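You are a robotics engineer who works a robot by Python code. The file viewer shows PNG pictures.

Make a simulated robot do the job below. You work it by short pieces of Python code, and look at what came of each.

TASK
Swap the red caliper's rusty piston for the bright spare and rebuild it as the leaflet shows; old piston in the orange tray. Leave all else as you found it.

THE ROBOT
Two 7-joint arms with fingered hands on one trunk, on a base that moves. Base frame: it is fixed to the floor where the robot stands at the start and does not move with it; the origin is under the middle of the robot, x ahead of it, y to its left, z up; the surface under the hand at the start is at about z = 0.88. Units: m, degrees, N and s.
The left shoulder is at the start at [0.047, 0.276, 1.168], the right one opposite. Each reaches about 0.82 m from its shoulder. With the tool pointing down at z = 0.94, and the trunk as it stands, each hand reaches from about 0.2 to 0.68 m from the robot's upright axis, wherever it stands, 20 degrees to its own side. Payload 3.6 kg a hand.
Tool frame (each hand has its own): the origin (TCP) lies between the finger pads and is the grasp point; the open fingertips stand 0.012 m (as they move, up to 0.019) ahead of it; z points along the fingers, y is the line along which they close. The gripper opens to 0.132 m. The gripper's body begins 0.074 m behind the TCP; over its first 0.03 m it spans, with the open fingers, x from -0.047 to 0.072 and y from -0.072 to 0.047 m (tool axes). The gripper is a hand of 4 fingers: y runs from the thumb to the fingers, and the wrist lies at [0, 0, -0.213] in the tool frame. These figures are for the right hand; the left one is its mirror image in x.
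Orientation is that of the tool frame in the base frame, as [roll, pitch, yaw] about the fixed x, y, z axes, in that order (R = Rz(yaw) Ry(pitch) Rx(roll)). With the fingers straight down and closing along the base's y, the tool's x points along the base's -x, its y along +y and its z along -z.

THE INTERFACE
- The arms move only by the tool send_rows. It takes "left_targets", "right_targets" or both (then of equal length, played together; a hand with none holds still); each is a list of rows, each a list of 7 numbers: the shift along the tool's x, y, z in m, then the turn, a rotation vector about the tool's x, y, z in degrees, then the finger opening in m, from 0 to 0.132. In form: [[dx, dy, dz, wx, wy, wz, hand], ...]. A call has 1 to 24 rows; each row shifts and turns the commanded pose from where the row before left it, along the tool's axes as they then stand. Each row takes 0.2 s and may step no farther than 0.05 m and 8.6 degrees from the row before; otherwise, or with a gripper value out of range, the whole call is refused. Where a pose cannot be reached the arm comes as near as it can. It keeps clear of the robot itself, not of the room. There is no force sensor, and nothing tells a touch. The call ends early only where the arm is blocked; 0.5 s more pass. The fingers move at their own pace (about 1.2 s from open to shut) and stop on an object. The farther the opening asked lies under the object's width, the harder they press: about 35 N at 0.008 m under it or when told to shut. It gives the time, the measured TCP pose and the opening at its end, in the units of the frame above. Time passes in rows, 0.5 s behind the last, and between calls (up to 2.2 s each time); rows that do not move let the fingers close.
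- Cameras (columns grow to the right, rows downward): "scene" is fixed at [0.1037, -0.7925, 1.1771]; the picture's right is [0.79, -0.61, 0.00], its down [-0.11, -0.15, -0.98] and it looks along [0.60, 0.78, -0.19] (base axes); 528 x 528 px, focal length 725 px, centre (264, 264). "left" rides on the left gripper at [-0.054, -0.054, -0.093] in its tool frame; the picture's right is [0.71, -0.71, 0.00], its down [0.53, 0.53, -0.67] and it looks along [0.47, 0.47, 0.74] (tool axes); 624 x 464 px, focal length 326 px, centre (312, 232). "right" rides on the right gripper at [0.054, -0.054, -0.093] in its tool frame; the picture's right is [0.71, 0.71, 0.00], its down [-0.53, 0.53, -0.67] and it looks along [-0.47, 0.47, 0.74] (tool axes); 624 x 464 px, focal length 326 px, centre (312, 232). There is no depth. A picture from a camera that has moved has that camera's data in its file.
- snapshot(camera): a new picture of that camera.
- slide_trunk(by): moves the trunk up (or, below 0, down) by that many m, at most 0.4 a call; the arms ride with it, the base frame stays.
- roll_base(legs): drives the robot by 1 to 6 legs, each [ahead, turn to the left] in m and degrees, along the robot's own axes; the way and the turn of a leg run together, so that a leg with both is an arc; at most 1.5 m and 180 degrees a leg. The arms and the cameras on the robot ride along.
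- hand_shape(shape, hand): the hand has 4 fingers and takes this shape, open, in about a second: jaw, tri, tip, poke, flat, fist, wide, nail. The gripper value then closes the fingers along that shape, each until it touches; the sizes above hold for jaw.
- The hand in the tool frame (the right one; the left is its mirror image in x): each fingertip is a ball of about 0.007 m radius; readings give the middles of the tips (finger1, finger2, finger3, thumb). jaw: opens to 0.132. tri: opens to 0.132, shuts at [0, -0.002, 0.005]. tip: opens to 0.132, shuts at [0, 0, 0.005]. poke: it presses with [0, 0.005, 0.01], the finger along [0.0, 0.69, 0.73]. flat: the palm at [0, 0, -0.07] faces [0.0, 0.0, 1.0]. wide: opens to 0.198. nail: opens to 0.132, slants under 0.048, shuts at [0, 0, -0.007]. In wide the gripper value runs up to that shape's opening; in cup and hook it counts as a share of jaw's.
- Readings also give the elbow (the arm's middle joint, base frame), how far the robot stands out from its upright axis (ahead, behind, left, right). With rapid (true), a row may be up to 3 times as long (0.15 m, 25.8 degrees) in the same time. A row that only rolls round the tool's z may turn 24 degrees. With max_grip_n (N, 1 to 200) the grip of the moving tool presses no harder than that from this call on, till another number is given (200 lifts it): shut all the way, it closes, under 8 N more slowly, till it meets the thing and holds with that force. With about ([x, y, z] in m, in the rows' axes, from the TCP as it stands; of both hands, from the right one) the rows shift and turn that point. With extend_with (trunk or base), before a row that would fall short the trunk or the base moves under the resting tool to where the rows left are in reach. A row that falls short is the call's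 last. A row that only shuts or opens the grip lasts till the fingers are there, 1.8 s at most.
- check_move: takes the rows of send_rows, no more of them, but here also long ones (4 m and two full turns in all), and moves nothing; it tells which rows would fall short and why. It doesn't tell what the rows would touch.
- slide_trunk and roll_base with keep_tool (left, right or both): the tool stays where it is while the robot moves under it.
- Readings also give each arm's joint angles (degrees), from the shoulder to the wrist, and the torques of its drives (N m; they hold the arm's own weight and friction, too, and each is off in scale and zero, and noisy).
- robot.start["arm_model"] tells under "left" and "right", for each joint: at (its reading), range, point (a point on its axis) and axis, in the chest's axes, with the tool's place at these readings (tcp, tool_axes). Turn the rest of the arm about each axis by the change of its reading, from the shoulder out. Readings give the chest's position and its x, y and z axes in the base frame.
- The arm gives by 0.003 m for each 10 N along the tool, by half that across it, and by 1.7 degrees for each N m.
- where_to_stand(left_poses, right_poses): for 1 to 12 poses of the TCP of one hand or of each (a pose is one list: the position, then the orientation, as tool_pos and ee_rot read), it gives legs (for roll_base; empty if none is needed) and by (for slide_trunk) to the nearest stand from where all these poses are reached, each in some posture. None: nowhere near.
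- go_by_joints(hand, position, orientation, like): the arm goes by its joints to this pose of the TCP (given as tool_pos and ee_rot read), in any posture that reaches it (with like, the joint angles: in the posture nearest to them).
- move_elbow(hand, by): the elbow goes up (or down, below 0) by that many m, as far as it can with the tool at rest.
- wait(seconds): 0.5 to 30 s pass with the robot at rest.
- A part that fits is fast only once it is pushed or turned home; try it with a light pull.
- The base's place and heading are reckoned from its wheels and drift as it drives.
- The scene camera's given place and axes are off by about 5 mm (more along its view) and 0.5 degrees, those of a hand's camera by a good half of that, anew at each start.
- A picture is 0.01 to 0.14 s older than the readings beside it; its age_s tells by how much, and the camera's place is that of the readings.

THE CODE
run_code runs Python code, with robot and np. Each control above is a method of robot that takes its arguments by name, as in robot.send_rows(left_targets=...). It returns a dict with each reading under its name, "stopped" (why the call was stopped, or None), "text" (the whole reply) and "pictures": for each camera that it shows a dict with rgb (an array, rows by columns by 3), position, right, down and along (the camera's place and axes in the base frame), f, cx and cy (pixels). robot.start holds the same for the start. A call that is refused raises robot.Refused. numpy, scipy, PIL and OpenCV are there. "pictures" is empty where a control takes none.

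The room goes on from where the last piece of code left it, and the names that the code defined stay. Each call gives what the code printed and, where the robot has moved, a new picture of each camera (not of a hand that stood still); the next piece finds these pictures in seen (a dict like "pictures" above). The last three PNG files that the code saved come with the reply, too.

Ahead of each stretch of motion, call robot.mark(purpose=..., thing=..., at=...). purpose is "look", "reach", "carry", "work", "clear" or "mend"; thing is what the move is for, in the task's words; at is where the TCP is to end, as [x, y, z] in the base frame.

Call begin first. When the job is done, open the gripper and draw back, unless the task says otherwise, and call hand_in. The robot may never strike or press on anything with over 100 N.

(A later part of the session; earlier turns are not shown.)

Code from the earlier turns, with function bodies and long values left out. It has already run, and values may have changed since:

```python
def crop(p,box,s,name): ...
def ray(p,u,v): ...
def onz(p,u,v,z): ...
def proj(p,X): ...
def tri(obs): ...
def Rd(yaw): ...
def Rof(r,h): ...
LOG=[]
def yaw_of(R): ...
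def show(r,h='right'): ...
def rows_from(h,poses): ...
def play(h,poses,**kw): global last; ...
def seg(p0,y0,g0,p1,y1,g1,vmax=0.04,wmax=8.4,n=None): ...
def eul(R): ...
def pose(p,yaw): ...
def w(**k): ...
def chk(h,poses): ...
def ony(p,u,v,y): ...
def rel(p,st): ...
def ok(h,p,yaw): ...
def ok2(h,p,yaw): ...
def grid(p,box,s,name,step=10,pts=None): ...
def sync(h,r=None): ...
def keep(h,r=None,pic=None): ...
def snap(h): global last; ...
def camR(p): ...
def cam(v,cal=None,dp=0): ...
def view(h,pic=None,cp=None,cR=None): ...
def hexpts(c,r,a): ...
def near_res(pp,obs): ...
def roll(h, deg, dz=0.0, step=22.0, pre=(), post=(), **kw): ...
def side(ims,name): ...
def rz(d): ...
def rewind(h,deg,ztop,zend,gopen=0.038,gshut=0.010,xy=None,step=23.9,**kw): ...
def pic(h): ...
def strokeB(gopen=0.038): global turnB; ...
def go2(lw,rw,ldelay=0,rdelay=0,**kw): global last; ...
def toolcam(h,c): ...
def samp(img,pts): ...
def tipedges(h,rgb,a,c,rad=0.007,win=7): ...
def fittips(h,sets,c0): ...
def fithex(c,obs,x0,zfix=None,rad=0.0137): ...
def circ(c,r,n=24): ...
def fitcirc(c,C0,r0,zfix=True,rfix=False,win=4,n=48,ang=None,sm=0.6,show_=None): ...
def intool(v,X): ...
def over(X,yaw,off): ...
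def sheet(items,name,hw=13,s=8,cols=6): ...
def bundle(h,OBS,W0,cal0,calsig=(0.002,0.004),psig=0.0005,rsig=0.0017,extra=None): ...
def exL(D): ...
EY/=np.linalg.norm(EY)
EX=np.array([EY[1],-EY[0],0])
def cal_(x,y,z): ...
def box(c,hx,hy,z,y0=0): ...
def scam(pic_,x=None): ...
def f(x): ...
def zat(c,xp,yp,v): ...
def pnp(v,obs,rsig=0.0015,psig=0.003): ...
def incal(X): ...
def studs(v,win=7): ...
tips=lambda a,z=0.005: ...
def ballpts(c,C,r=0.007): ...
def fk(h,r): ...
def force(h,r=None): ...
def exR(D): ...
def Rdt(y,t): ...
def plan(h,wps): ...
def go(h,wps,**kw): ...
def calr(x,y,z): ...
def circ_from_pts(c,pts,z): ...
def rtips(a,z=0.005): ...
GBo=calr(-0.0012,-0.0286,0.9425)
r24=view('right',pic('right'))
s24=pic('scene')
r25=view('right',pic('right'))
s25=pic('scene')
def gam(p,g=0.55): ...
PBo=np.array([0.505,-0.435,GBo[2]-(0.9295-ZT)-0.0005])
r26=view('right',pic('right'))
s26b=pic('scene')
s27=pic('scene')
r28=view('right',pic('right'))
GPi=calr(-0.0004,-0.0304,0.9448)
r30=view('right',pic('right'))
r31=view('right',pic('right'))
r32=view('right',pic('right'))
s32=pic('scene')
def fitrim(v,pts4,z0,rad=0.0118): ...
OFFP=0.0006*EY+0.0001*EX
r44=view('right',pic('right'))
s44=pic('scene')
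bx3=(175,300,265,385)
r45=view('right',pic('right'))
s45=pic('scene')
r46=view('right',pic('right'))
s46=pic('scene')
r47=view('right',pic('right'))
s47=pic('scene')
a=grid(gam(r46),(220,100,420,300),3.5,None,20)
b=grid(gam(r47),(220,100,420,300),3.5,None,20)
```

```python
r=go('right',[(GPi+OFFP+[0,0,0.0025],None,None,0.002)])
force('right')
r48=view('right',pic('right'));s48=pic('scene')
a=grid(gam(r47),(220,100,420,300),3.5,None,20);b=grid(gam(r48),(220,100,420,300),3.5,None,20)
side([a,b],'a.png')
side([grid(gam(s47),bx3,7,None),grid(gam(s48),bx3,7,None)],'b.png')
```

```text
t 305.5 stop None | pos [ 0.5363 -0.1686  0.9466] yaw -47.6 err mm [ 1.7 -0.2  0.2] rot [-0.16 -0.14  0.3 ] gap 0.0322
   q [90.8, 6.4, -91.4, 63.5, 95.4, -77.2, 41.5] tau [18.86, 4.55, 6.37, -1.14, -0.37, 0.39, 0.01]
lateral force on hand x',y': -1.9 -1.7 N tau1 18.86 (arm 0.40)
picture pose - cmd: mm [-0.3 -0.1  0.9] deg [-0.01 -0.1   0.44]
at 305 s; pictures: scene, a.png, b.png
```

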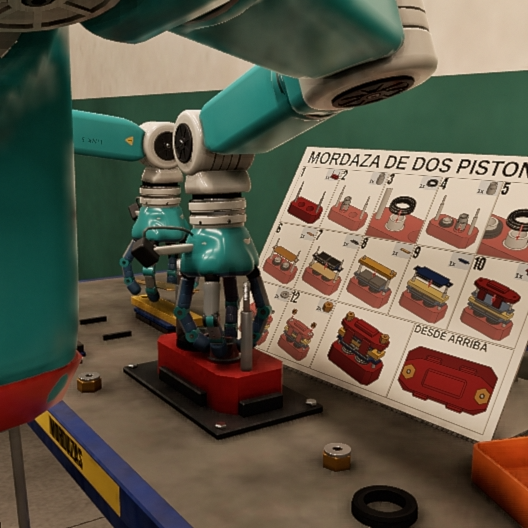

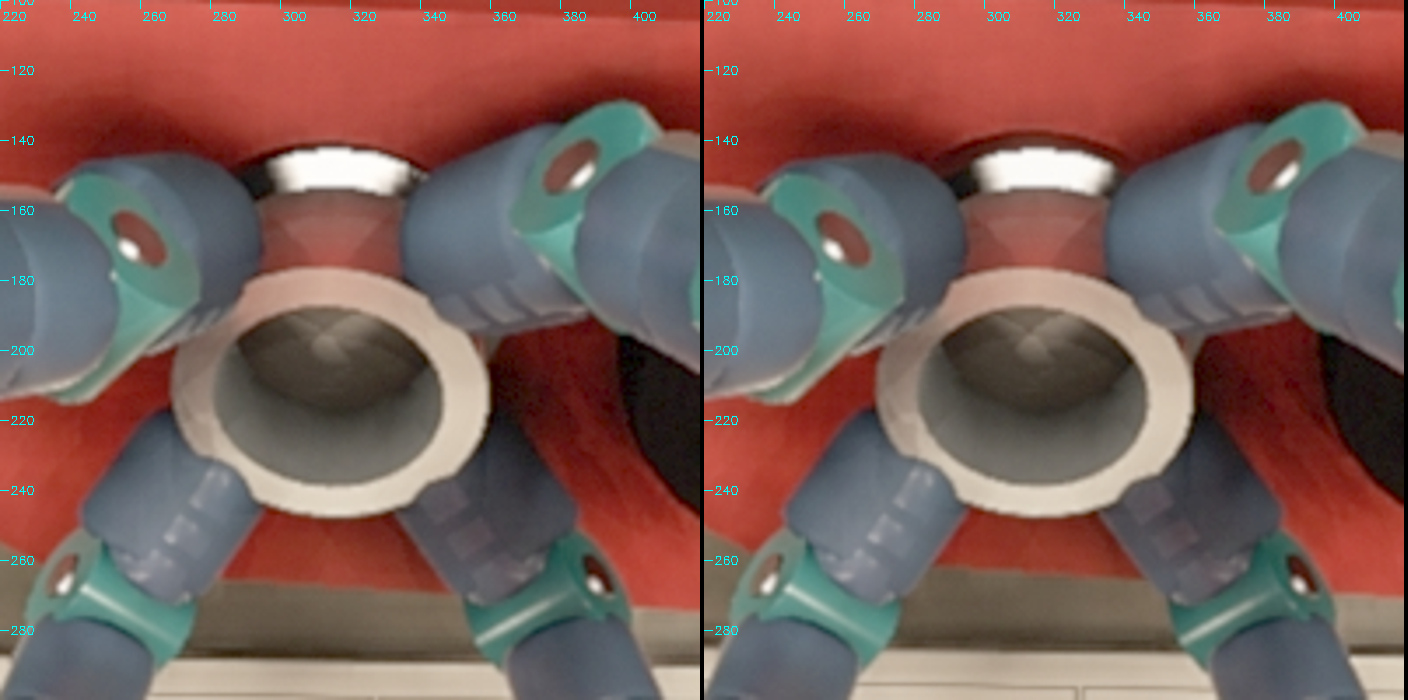

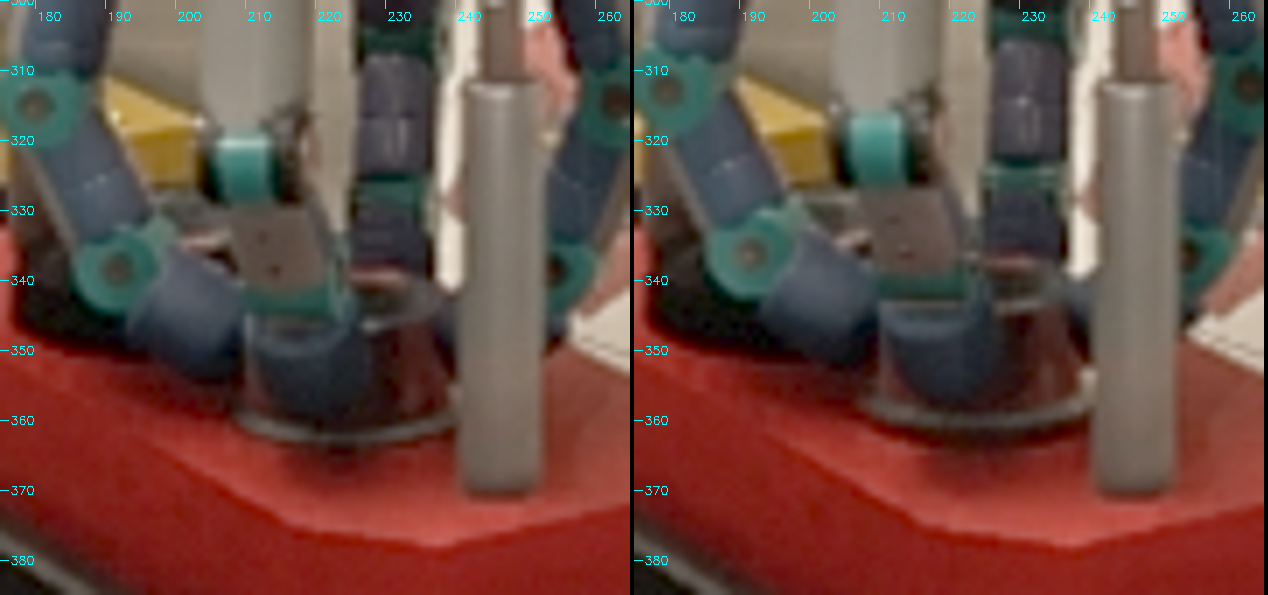

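```python
robot.mark(purpose='work',thing='bright spare piston',at=list(GPi+OFFP))
r=go('right',[(GPi+OFFP+[0,0,-0.011],None,None,0.003)])
force('right')
r49=view('right',pic('right'));s49=pic('scene')
a=grid(gam(r46),(220,100,420,300),3.5,None,20);b=grid(gam(r49),(220,100,420,300),3.5,None,20)
side([a,b],'a.png')
side([grid(gam(s46),bx3,7,None),grid(gam(s49),bx3,7,None)],'b.png')
```

```text
t 307.0 stop None | pos [ 0.5353 -0.1691  0.9414] yaw -47.5 err mm [ 0.7 -0.7  8.5] rot [ 0.12 -0.29  0.42] gap 0.0324
   q [90.1, 6.0, -91.5, 62.9, 94.8, -76.7, 41.3] tau [11.73, 1.65, 2.54, -0.62, -0.46, 1.59, 0.03]
lateral force on hand x',y': -2.6 -7.4 N tau1 11.73 (arm 0.41)
picture pose - cmd: mm [1.3 0.2 9.8] deg [ 0.1  -0.37  0.42]
at 307 s; pictures: scene, right, a.png, b.png
```

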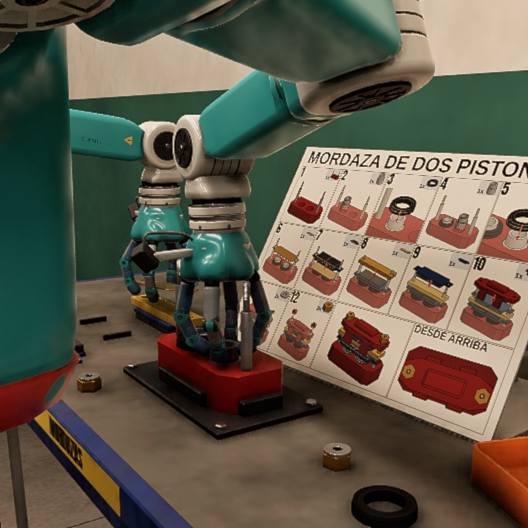

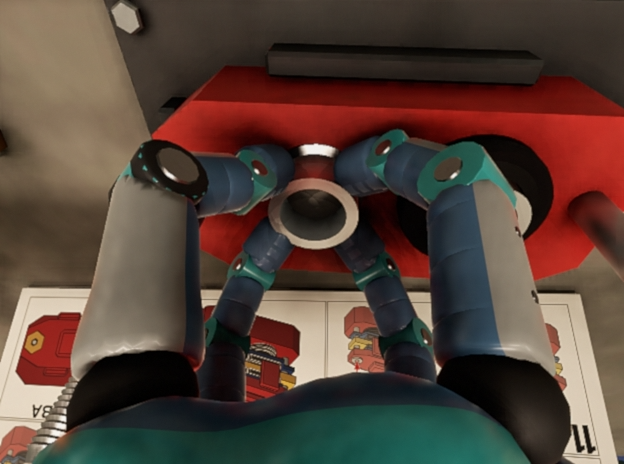

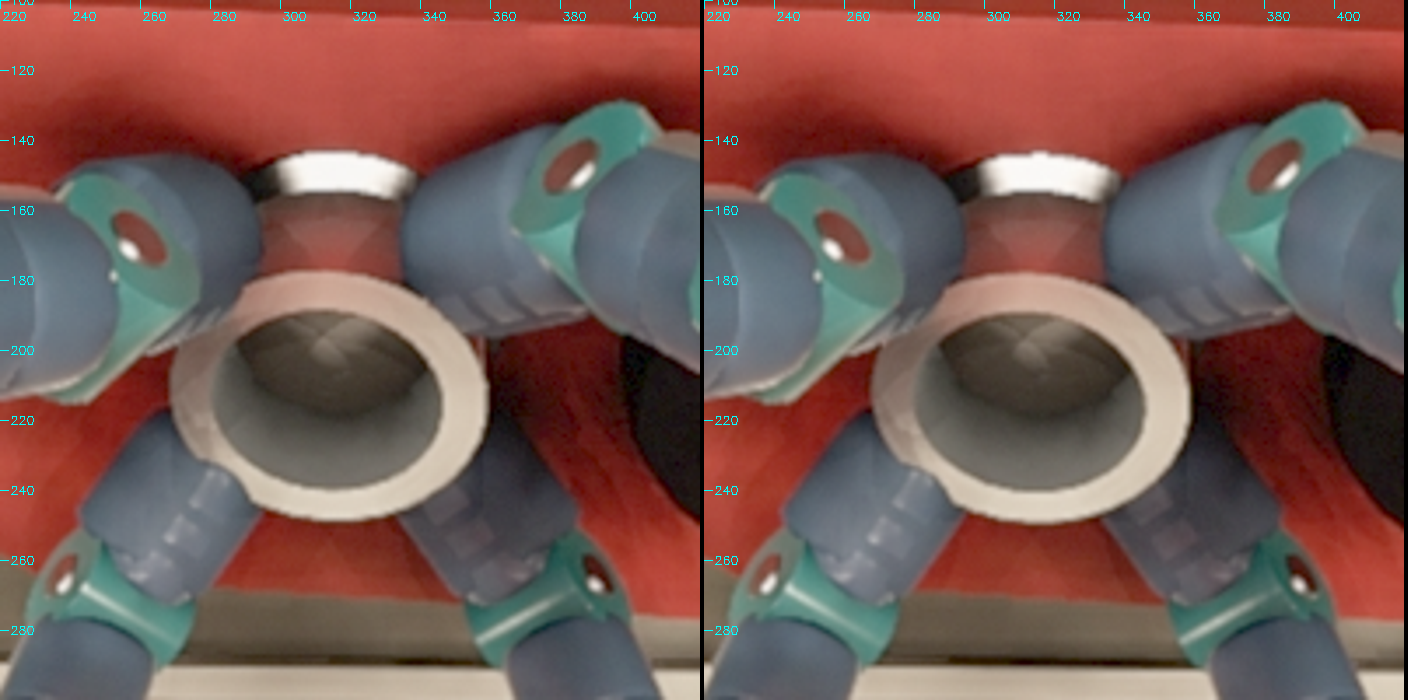

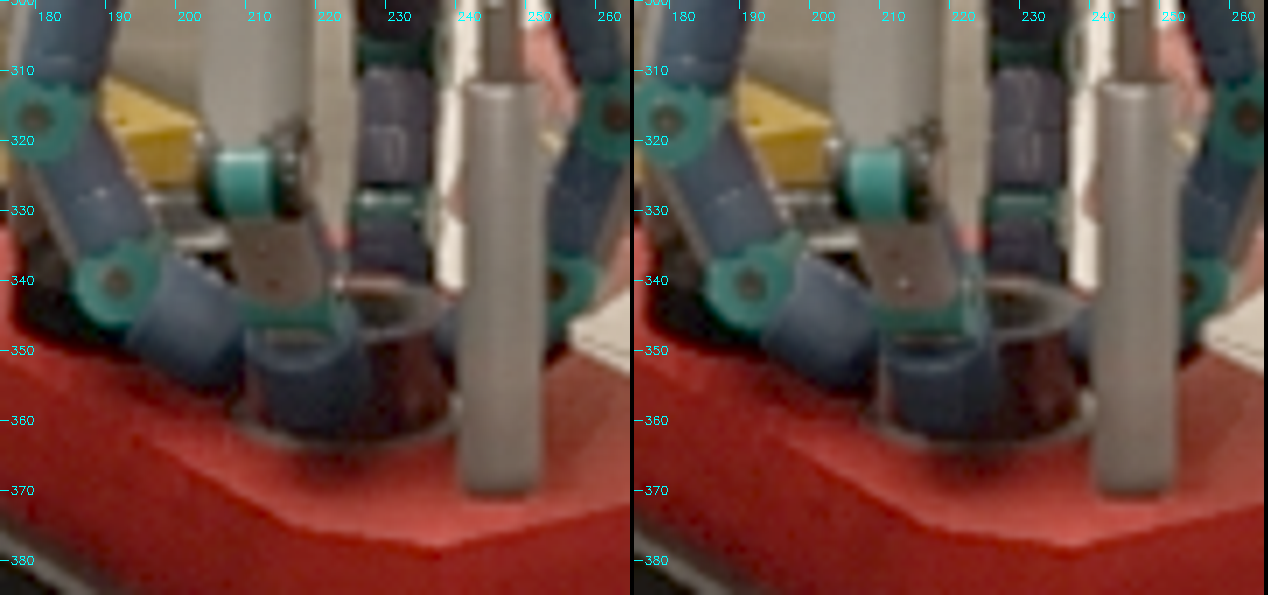

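```python
print(PBo, r28['cp'], r30['cp']-GPi, GBo)
robot.mark(purpose='clear',thing='bright spare piston',at=list(GPi+[0,0,0.105]))
r=go('right',[(GPi+OFFP+[0,0,-0.002],None,None,0.005),(None,None,0.05),(None,None,0.05),(GPi+[0,0,0.03],None,None,0.02)])
r50=view('right',pic('right'));s50=pic('scene')
robot.mark(purpose='reach',thing='rubber boot',at=list(PBo))
r=go('right',[(np.r_[GPi[:2],1.05],None,None,0.035),([0.525,-0.27,1.06],None,0.066,0.045),(PBo+[0.002,0.02,0.08],None,None,0.045),(r28['cp'],None,None,0.025)])
r51=view('right',pic('right'));s51r=pic('scene')
side([grid(gam(r28),(180,60,450,330),2.6,None,20),grid(gam(r51),(180,60,450,330),2.6,None,20)],'a.png')
side([grid(gam(s27),bx3,7,None),grid(gam(s51r),bx3,7,None)],'b.png')
```

```text
[ 0.505  -0.435   0.8961] [ 0.505  -0.435   0.9261] [0. 0. 0.] [ 0.53380926 -0.16718494  0.9416    ]
t 309.4 stop None | pos [ 0.5349 -0.1695  0.9744] yaw -47.5 err mm [ 0.4 -0.5  0.5] rot [ 0.06 -0.08  0.41] gap 0.0504
   q [93.9, 8.6, -90.3, 66.3, 97.7, -78.7, 42.4] tau [16.5, 3.61, 5.27, -0.74, 0.08, -0.13, -0.04]
picture pose - cmd: mm [-0.  -0.5  1.4] deg [ 0.05 -0.22  0.37]
t 312.5 stop None | pos [ 0.5053 -0.4346  0.927 ] yaw -47.6 err mm [0.3 0.4 0.9] rot [ 0.06 -0.08  0.31] gap 0.0653
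   q [82.0, 53.5, -99.0, 117.4, 80.2, -68.6, 49.7] tau [13.43, 3.72, 4.6, 0.67, -0.07, -0.02, -0.05]
picture pose - cmd: mm [ 0.6 -0.9 -0.1] deg [-0.05 -0.17  0.5 ]
at 312 s; pictures: scene, right, a.png, b.png
```

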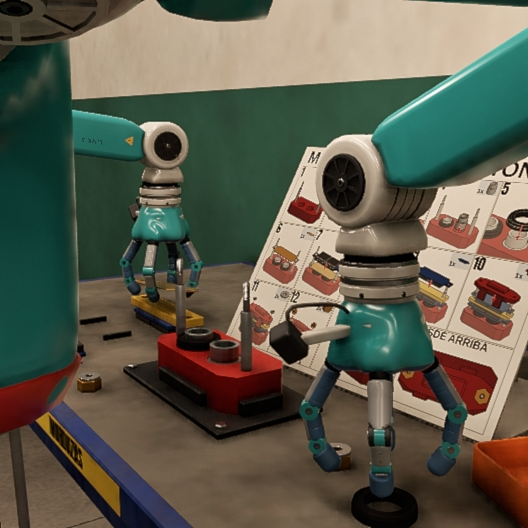

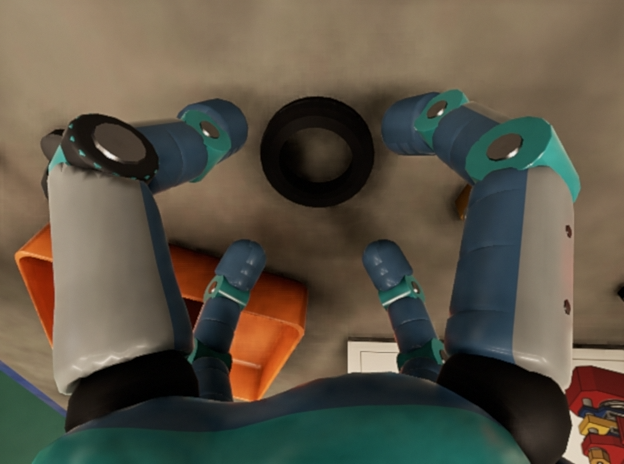

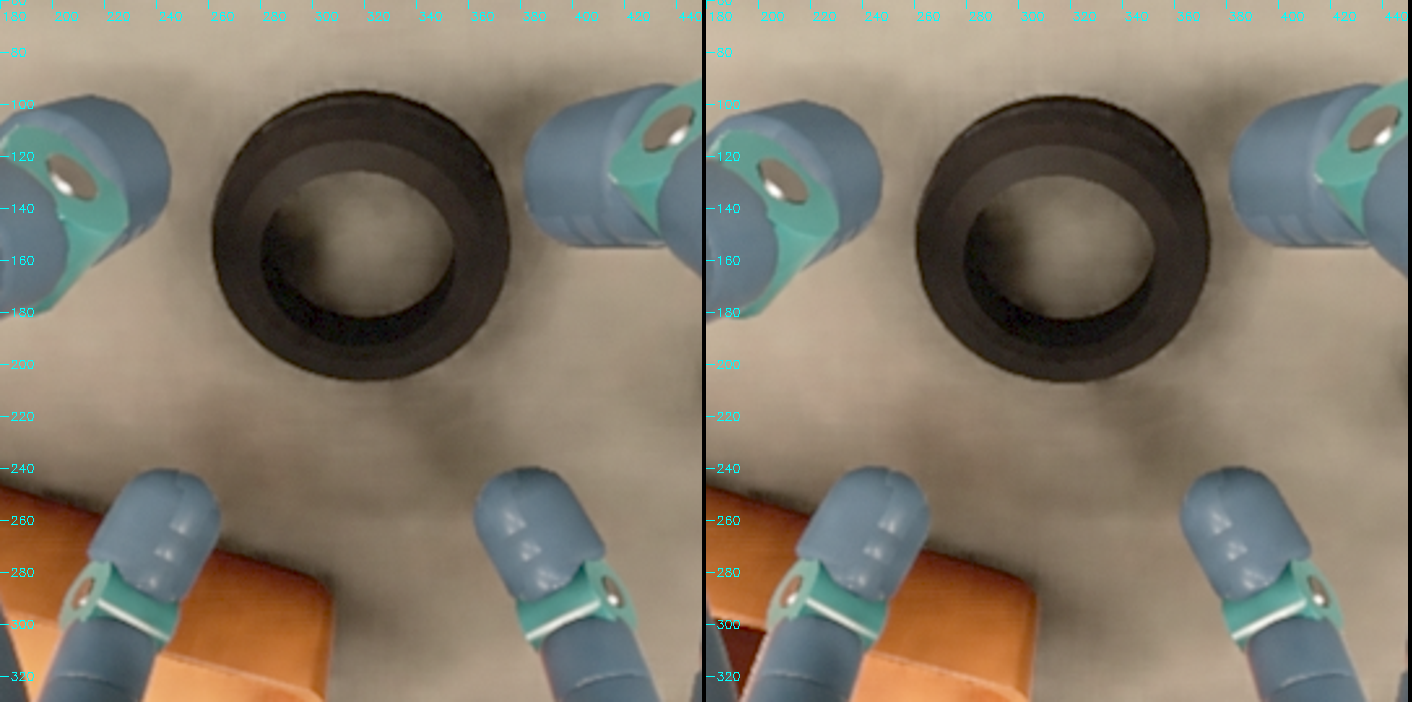

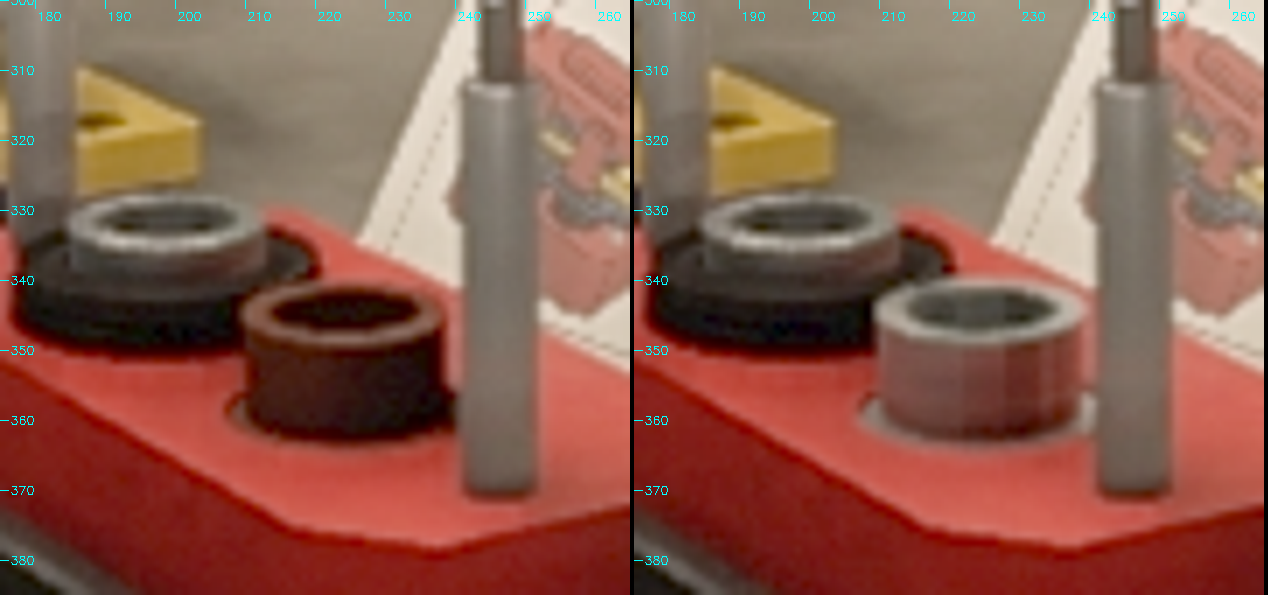

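```python
for nm_ in ['r22','r23','r24','r25','r26','r27']:
    v_=globals()[nm_];print(nm_,v_['cp'].round(4),(v_['cp']-GBo).round(4))
side([grid(gam(globals()[n_]),(200,90,430,310),2.2,None,20) for n_ in ['r23','r24','r25']],'a.png')
side([grid(gam(globals()[n_]),(200,90,430,310),2.2,None,20) for n_ in ['r26','r27']],'b.png')
side([grid(gam(globals()[n_]),bx3,5,None,20) for n_ in ['s23','s24','s25']],'c.png')
c_=cam(r51)
for z_ in (0.8826,0.887):
    C_,rr_=circ_from_pts(c_,[(260.5,152),(374,152),(317,96.5),(319,206.5)],z_);print(C_,rr_)
C_,rr_,pts_,e_=fitcirc(c_,C_,rr_);print(C_,rr_,e_)
```

```text
r22 [ 0.5351 -0.1654  0.9773] [0.0013 0.0018 0.0357]
r23 [ 0.5338 -0.1672  0.9416] [0. 0. 0.]
r24 [ 0.5338 -0.1672  0.9416] [0. 0. 0.]
r25 [ 0.5338 -0.1672  0.9486] [0.    0.    0.007]
r26 [ 0.5338 -0.1672  0.9696] [0.    0.    0.028]
r27 [ 0.505  -0.435   0.9021] [-0.0288 -0.2678 -0.0395]
[ 0.50804076 -0.43753661  0.8826    ] 0.02726315072083995
[ 0.50559785 -0.43710275  0.887     ] 0.02637863055676637
[ 0.50556939 -0.4373772   0.887     ] 0.02717225340619012 0.2316430442204018
at 312 s; pictures: a.png, b.png, c.png
```

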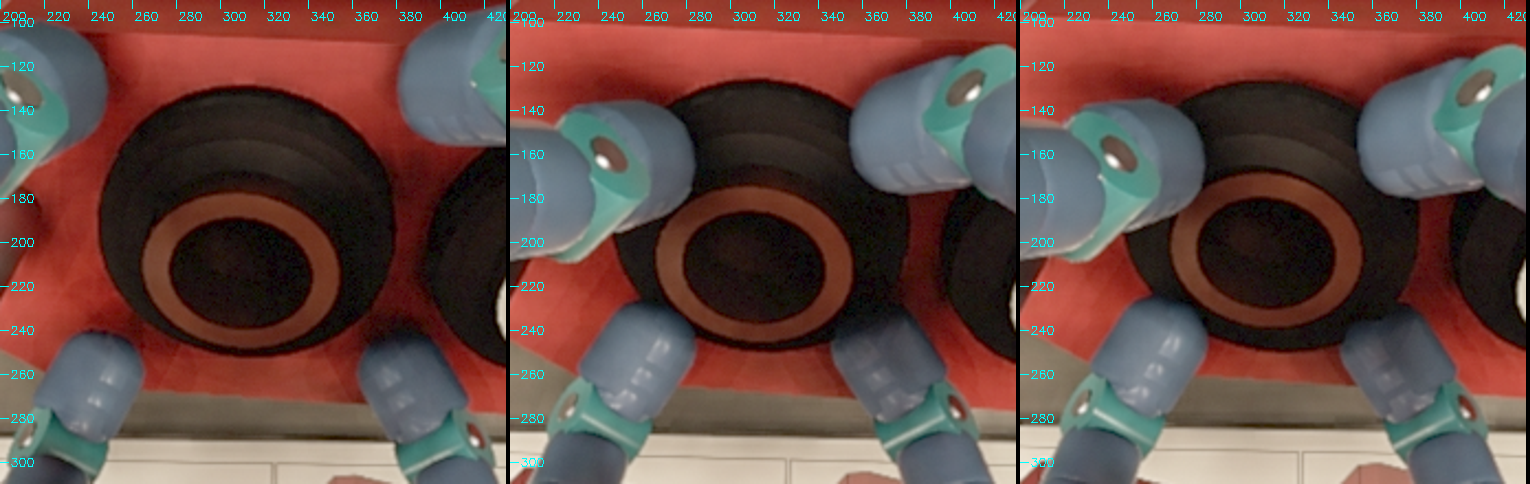

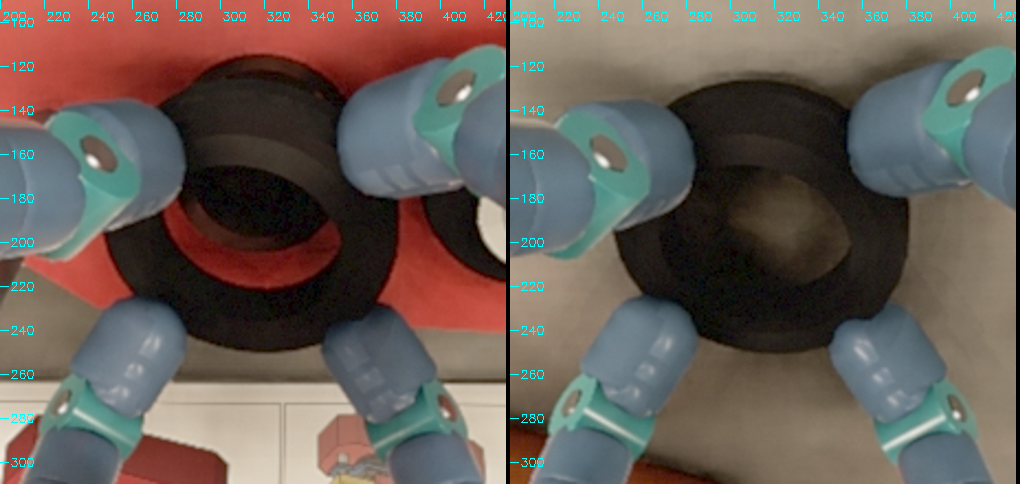

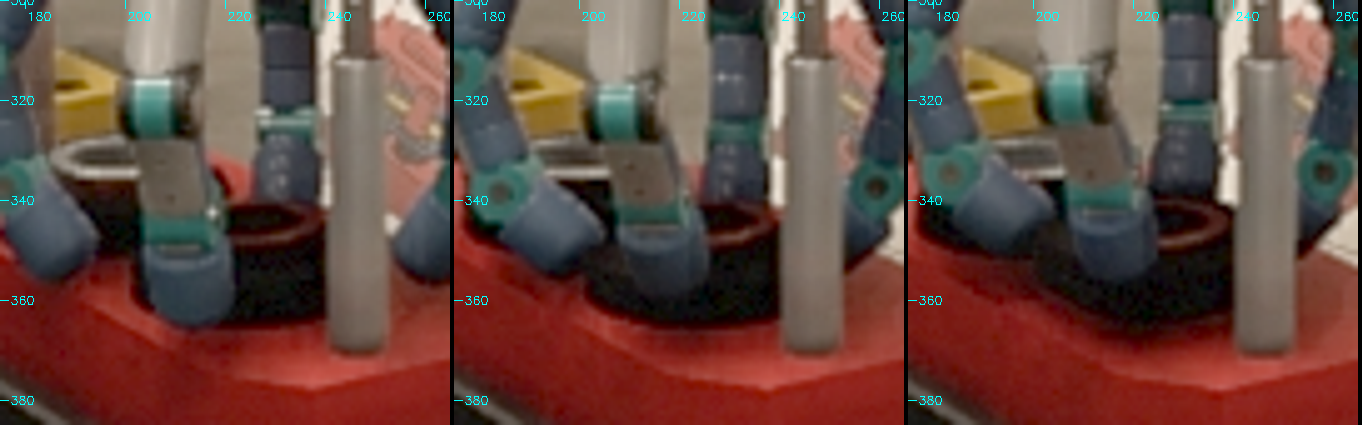

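```python
PBo2=np.array([0.5048,-0.4364,0.8956])
robot.mark(purpose='reach',thing='rubber boot',at=list(PBo2))
r=go('right',[(PBo2+[0,0,0.008],None,None,0.015),(PBo2,None,None,0.008),(None,None,None)])
r52=view('right',pic('right'))
r=go('right',[(None,None,0.036),(None,None,0.036)],max_grip_n=20)
r53=view('right',pic('right'))
side([grid(gam(v_),(200,90,430,310),2.2,None,20) for v_ in [r24,r52,r53]],'a.png')
```

```text
t 313.5 stop None | pos [ 0.5062 -0.436   0.8961] yaw -47.4 err mm [1.4 0.4 0.5] rot [-0.01 -0.01  0.5 ] gap 0.0653
   q [78.7, 51.4, -100.3, 114.4, 76.7, -66.7, 49.6] tau [13.4, 4.01, 4.33, 0.7, -0.11, 0.04, 0.01]
picture pose - cmd: mm [ 1.1 -0.7  0.4] deg [-0.01 -0.14  0.44]
t 315.0 stop None | pos [ 0.5066 -0.4365  0.8982] yaw -47.5 err mm [ 1.8 -0.1  2.6] rot [-0.16 -0.28  0.41] gap 0.0456
   q [78.9, 51.4, -100.2, 114.5, 76.8, -67.0, 49.7] tau [12.62, 2.99, 3.63, 0.32, -0.12, 0.18, 0.01]
picture pose - cmd: mm [ 1.6 -0.3  2.7] deg [-0.2  -0.22  0.48]
at 315 s; pictures: scene, right, a.png
```

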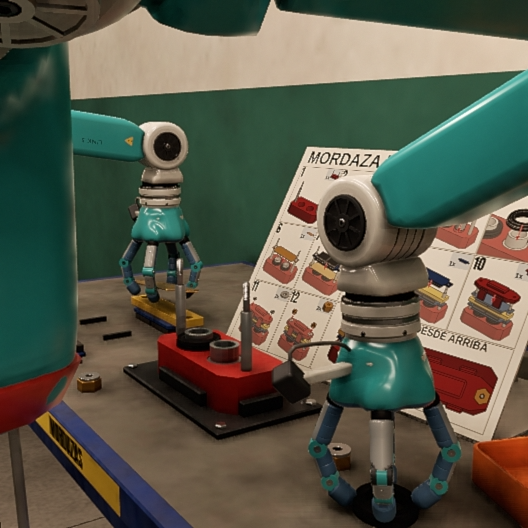

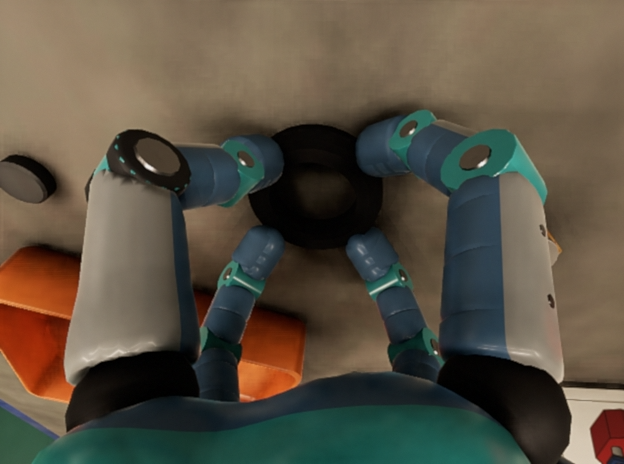

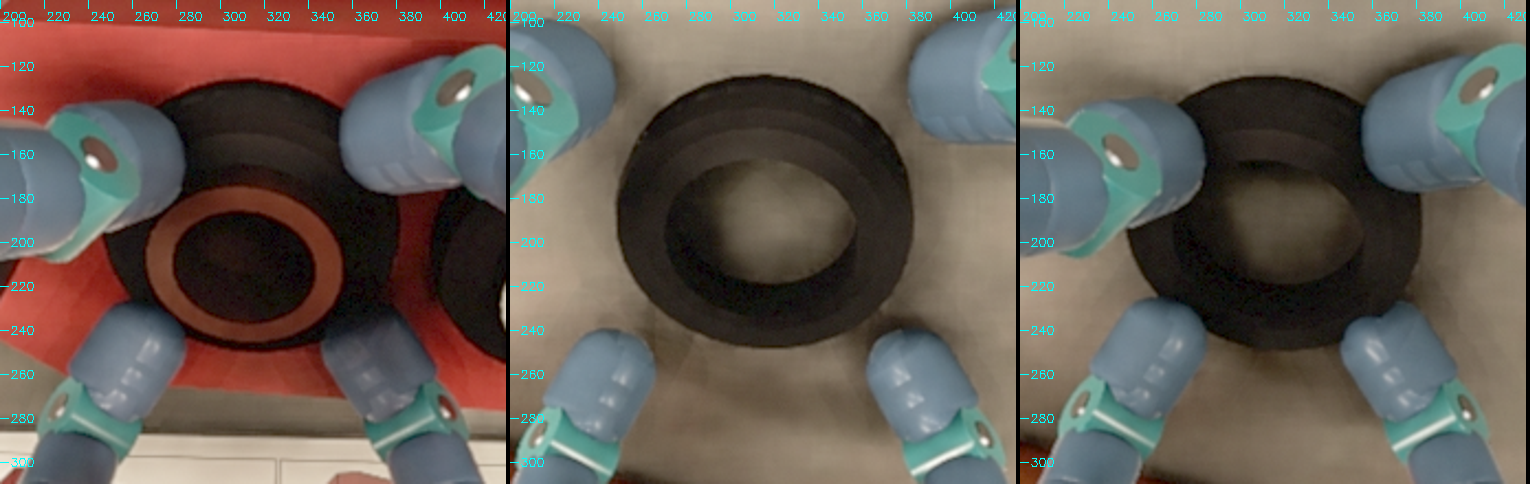

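```python
OB_=-0.0008*EY
robot.mark(purpose='carry',thing='rubber boot',at=list(GBo+OB_))
r=go('right',[(PBo2+[0,0,0.012],None,None,0.008),(PBo2+[0.004,0.03,0.09],None,None,0.035),([0.525,-0.28,1.06],None,None,0.045),(np.r_[GBo[:2],1.055]+OB_,None,None,0.04),(GBo+OB_+[0,0,0.05],None,None,0.03),(GBo+OB_+[0,0,0.028],None,None,0.012)])
force('right')
r54=view('right',pic('right'));s54=pic('scene')
side([grid(gam(v_),(220,90,410,280),3.8,None,20) for v_ in [r26,r54]],'a.png')
side([grid(gam(s26b),bx3,7,None),grid(gam(s54),bx3,7,None)],'b.png')
```

```text
t 318.9 stop None | pos [ 0.5333 -0.1675  0.9692] yaw -47.4 err mm [-0.5  0.5 -0.4] rot [-0.01 -0.15  0.51] gap 0.0456
   q [93.7, 7.9, -90.6, 65.8, 97.6, -78.4, 42.4] tau [15.89, 4.6, 4.99, -0.35, -0.01, -0.04, 0.04]
lateral force on hand x',y': -0.0 0.2 N tau1 15.89 (arm 0.40)
picture pose - cmd: mm [-0.4  0.6 -1. ] deg [-0.06 -0.23  0.47]
at 319 s; pictures: scene, right, a.png, b.png
```

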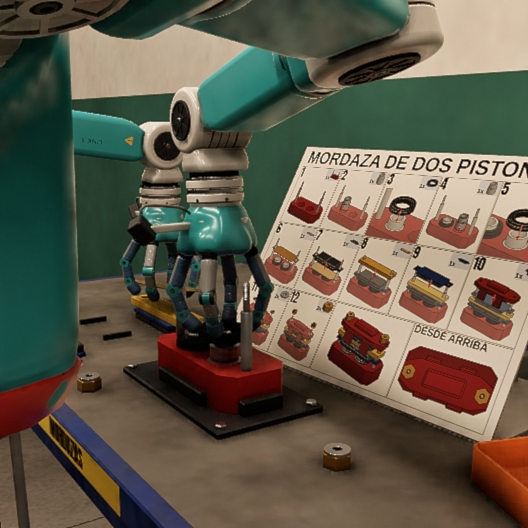

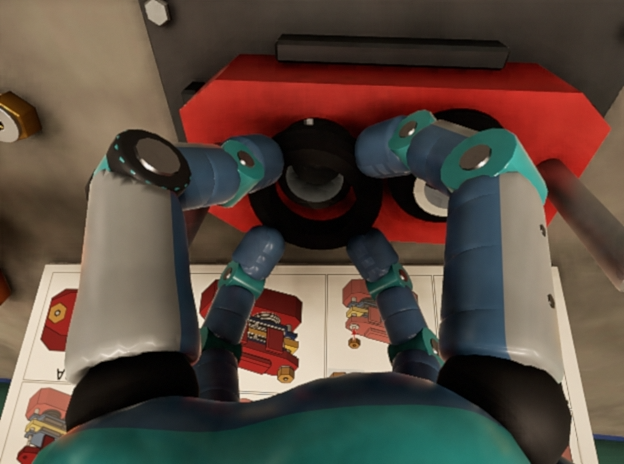

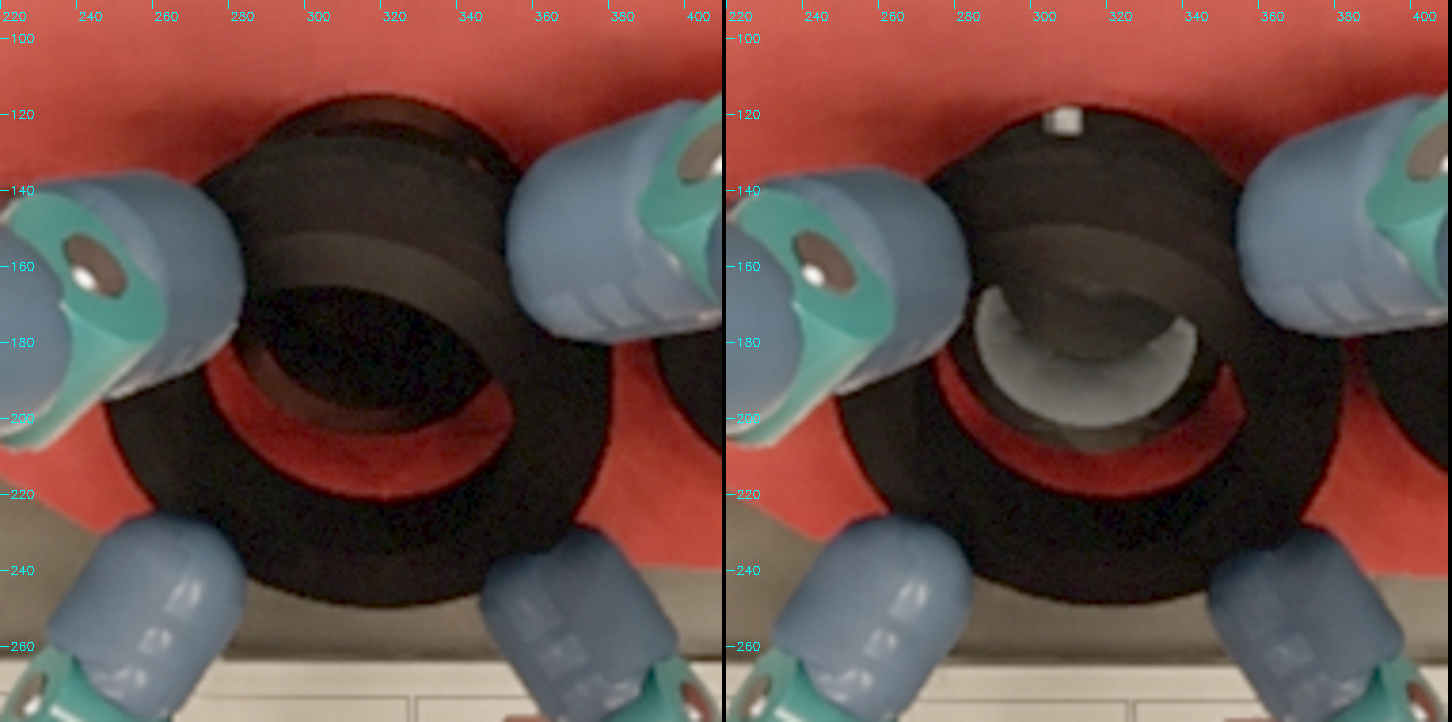

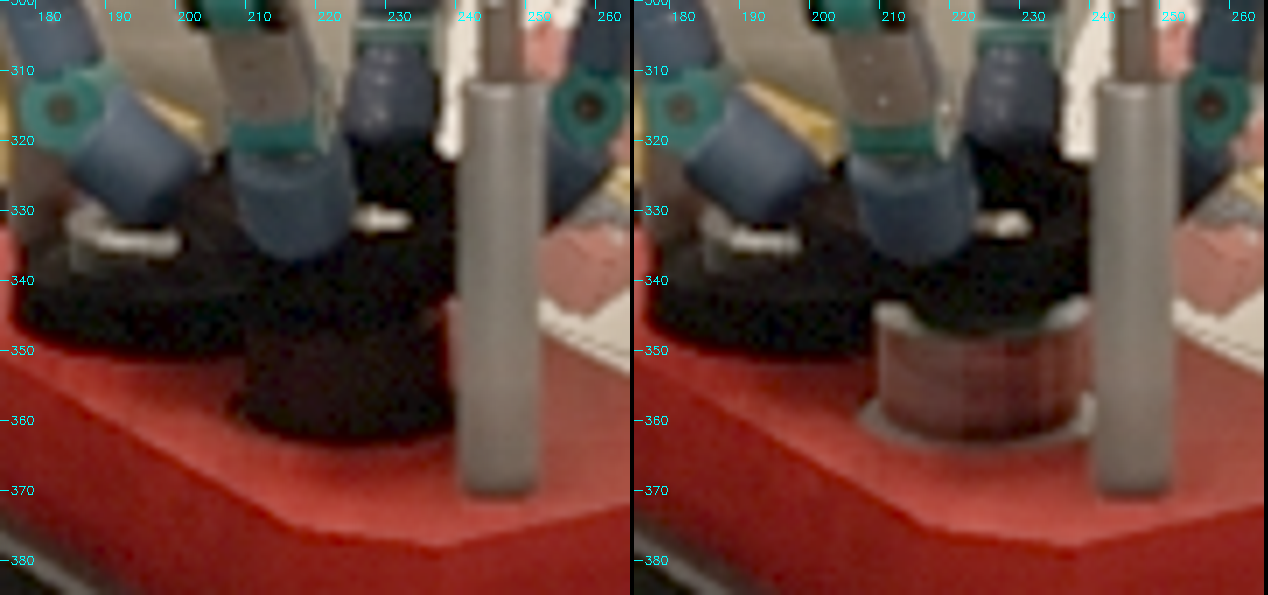

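```python
OB_=-0.0015*EY+0.0010*EX
robot.mark(purpose='carry',thing='rubber boot',at=list(GBo+OB_))
r=go('right',[(GBo+OB_+[0,0,0.021],None,None,0.004),(GBo+OB_+[0,0,0.008],None,None,0.003)])
force('right')
r55=view('right',pic('right'));s55r=pic('scene')
side([grid(gam(v_),(220,90,410,280),3.8,None,20) for v_ in [r25,r55]],'a.png')
side([grid(gam(s25),bx3,7,None),grid(gam(s55r),bx3,7,None)],'b.png')
```

```text
t 320.8 stop None | pos [ 0.535  -0.1686  0.9499] yaw -47.5 err mm [0.3 0.1 0.3] rot [ 0.13 -0.15  0.41] gap 0.0456
   q [91.7, 7.0, -91.5, 64.3, 96.2, -77.2, 41.8] tau [15.84, 4.55, 4.97, -0.55, -0.06, -0.04, -0.05]
lateral force on hand x',y': -0.3 0.2 N tau1 15.84 (arm 0.40)
picture pose - cmd: mm [-0.1 -0.3 -0.6] deg [-0.02 -0.22  0.38]
at 321 s; pictures: scene, right, a.png, b.png
```

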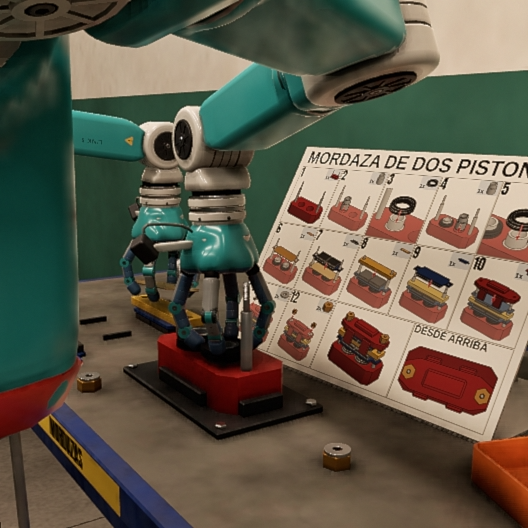

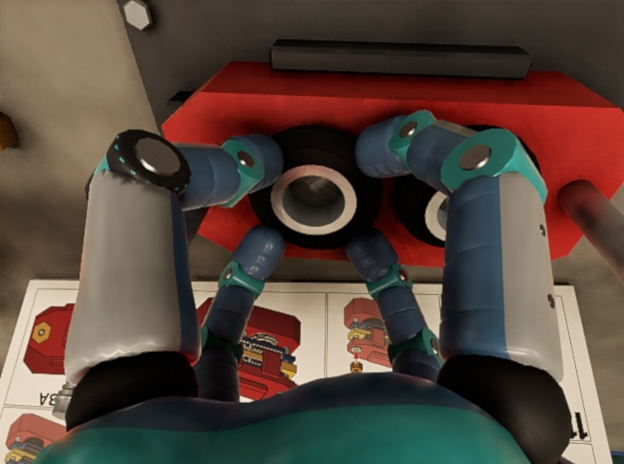

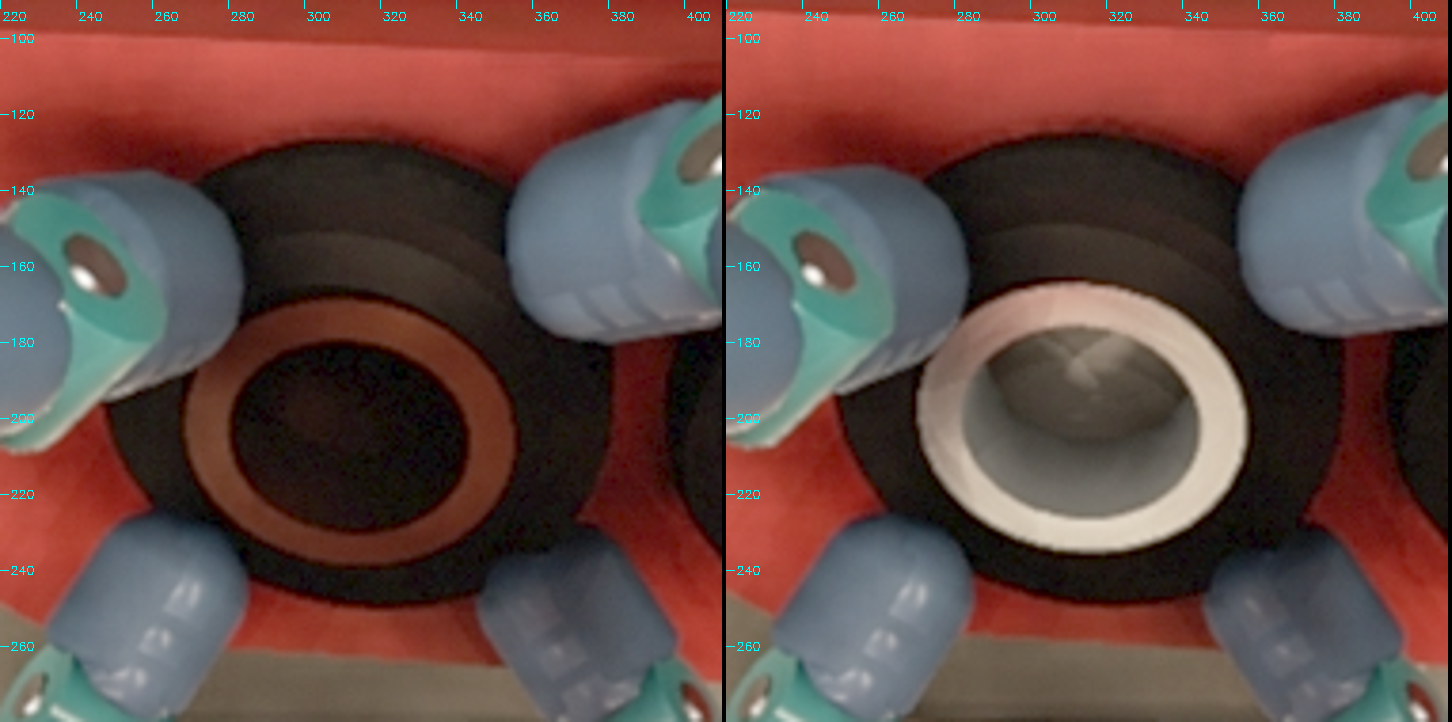

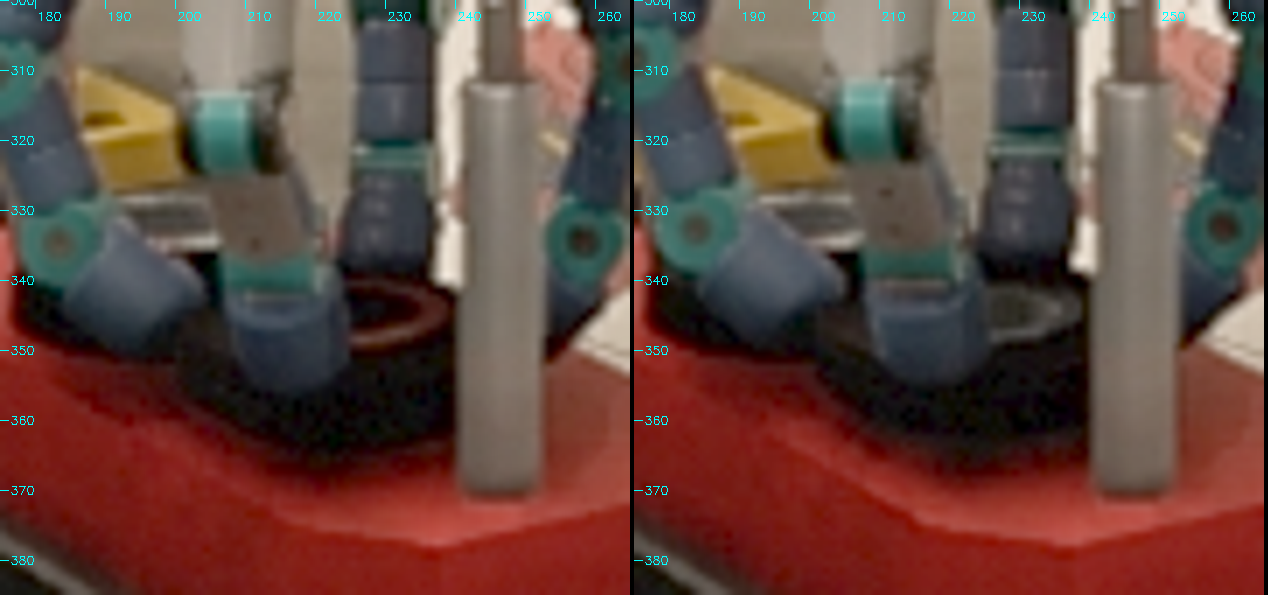

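```python
OB_=-0.0012*EY+0.0006*EX
robot.mark(purpose='work',thing='rubber boot',at=list(GBo+OB_))
r=go('right',[(GBo+OB_+[0,0,-0.002],None,None,0.003)])
force('right')
r56=view('right',pic('right'));s56r=pic('scene')
side([grid(gam(v_),(220,90,410,280),3.8,None,20) for v_ in [r24,r56]],'a.png')
side([grid(gam(s24),bx3,7,None),grid(gam(s56r),bx3,7,None)],'b.png')
```

```text
t 322.1 stop None | pos [ 0.5347 -0.1687  0.9468] yaw -47.6 err mm [ 0.4 -0.3  7.2] rot [-0.37 -0.2   0.29] gap 0.0462
   q [91.5, 5.9, -92.8, 62.8, 96.6, -76.5, 41.3] tau [10.98, 1.51, 2.16, -0.3, 0.19, 0.65, -0.03]
lateral force on hand x',y': 0.7 -3.1 N tau1 10.98 (arm 0.41)
picture pose - cmd: mm [ 0.2 -0.1  6.2] deg [-0.48 -0.35  0.49]
at 322 s; pictures: scene, right, a.png, b.png
```

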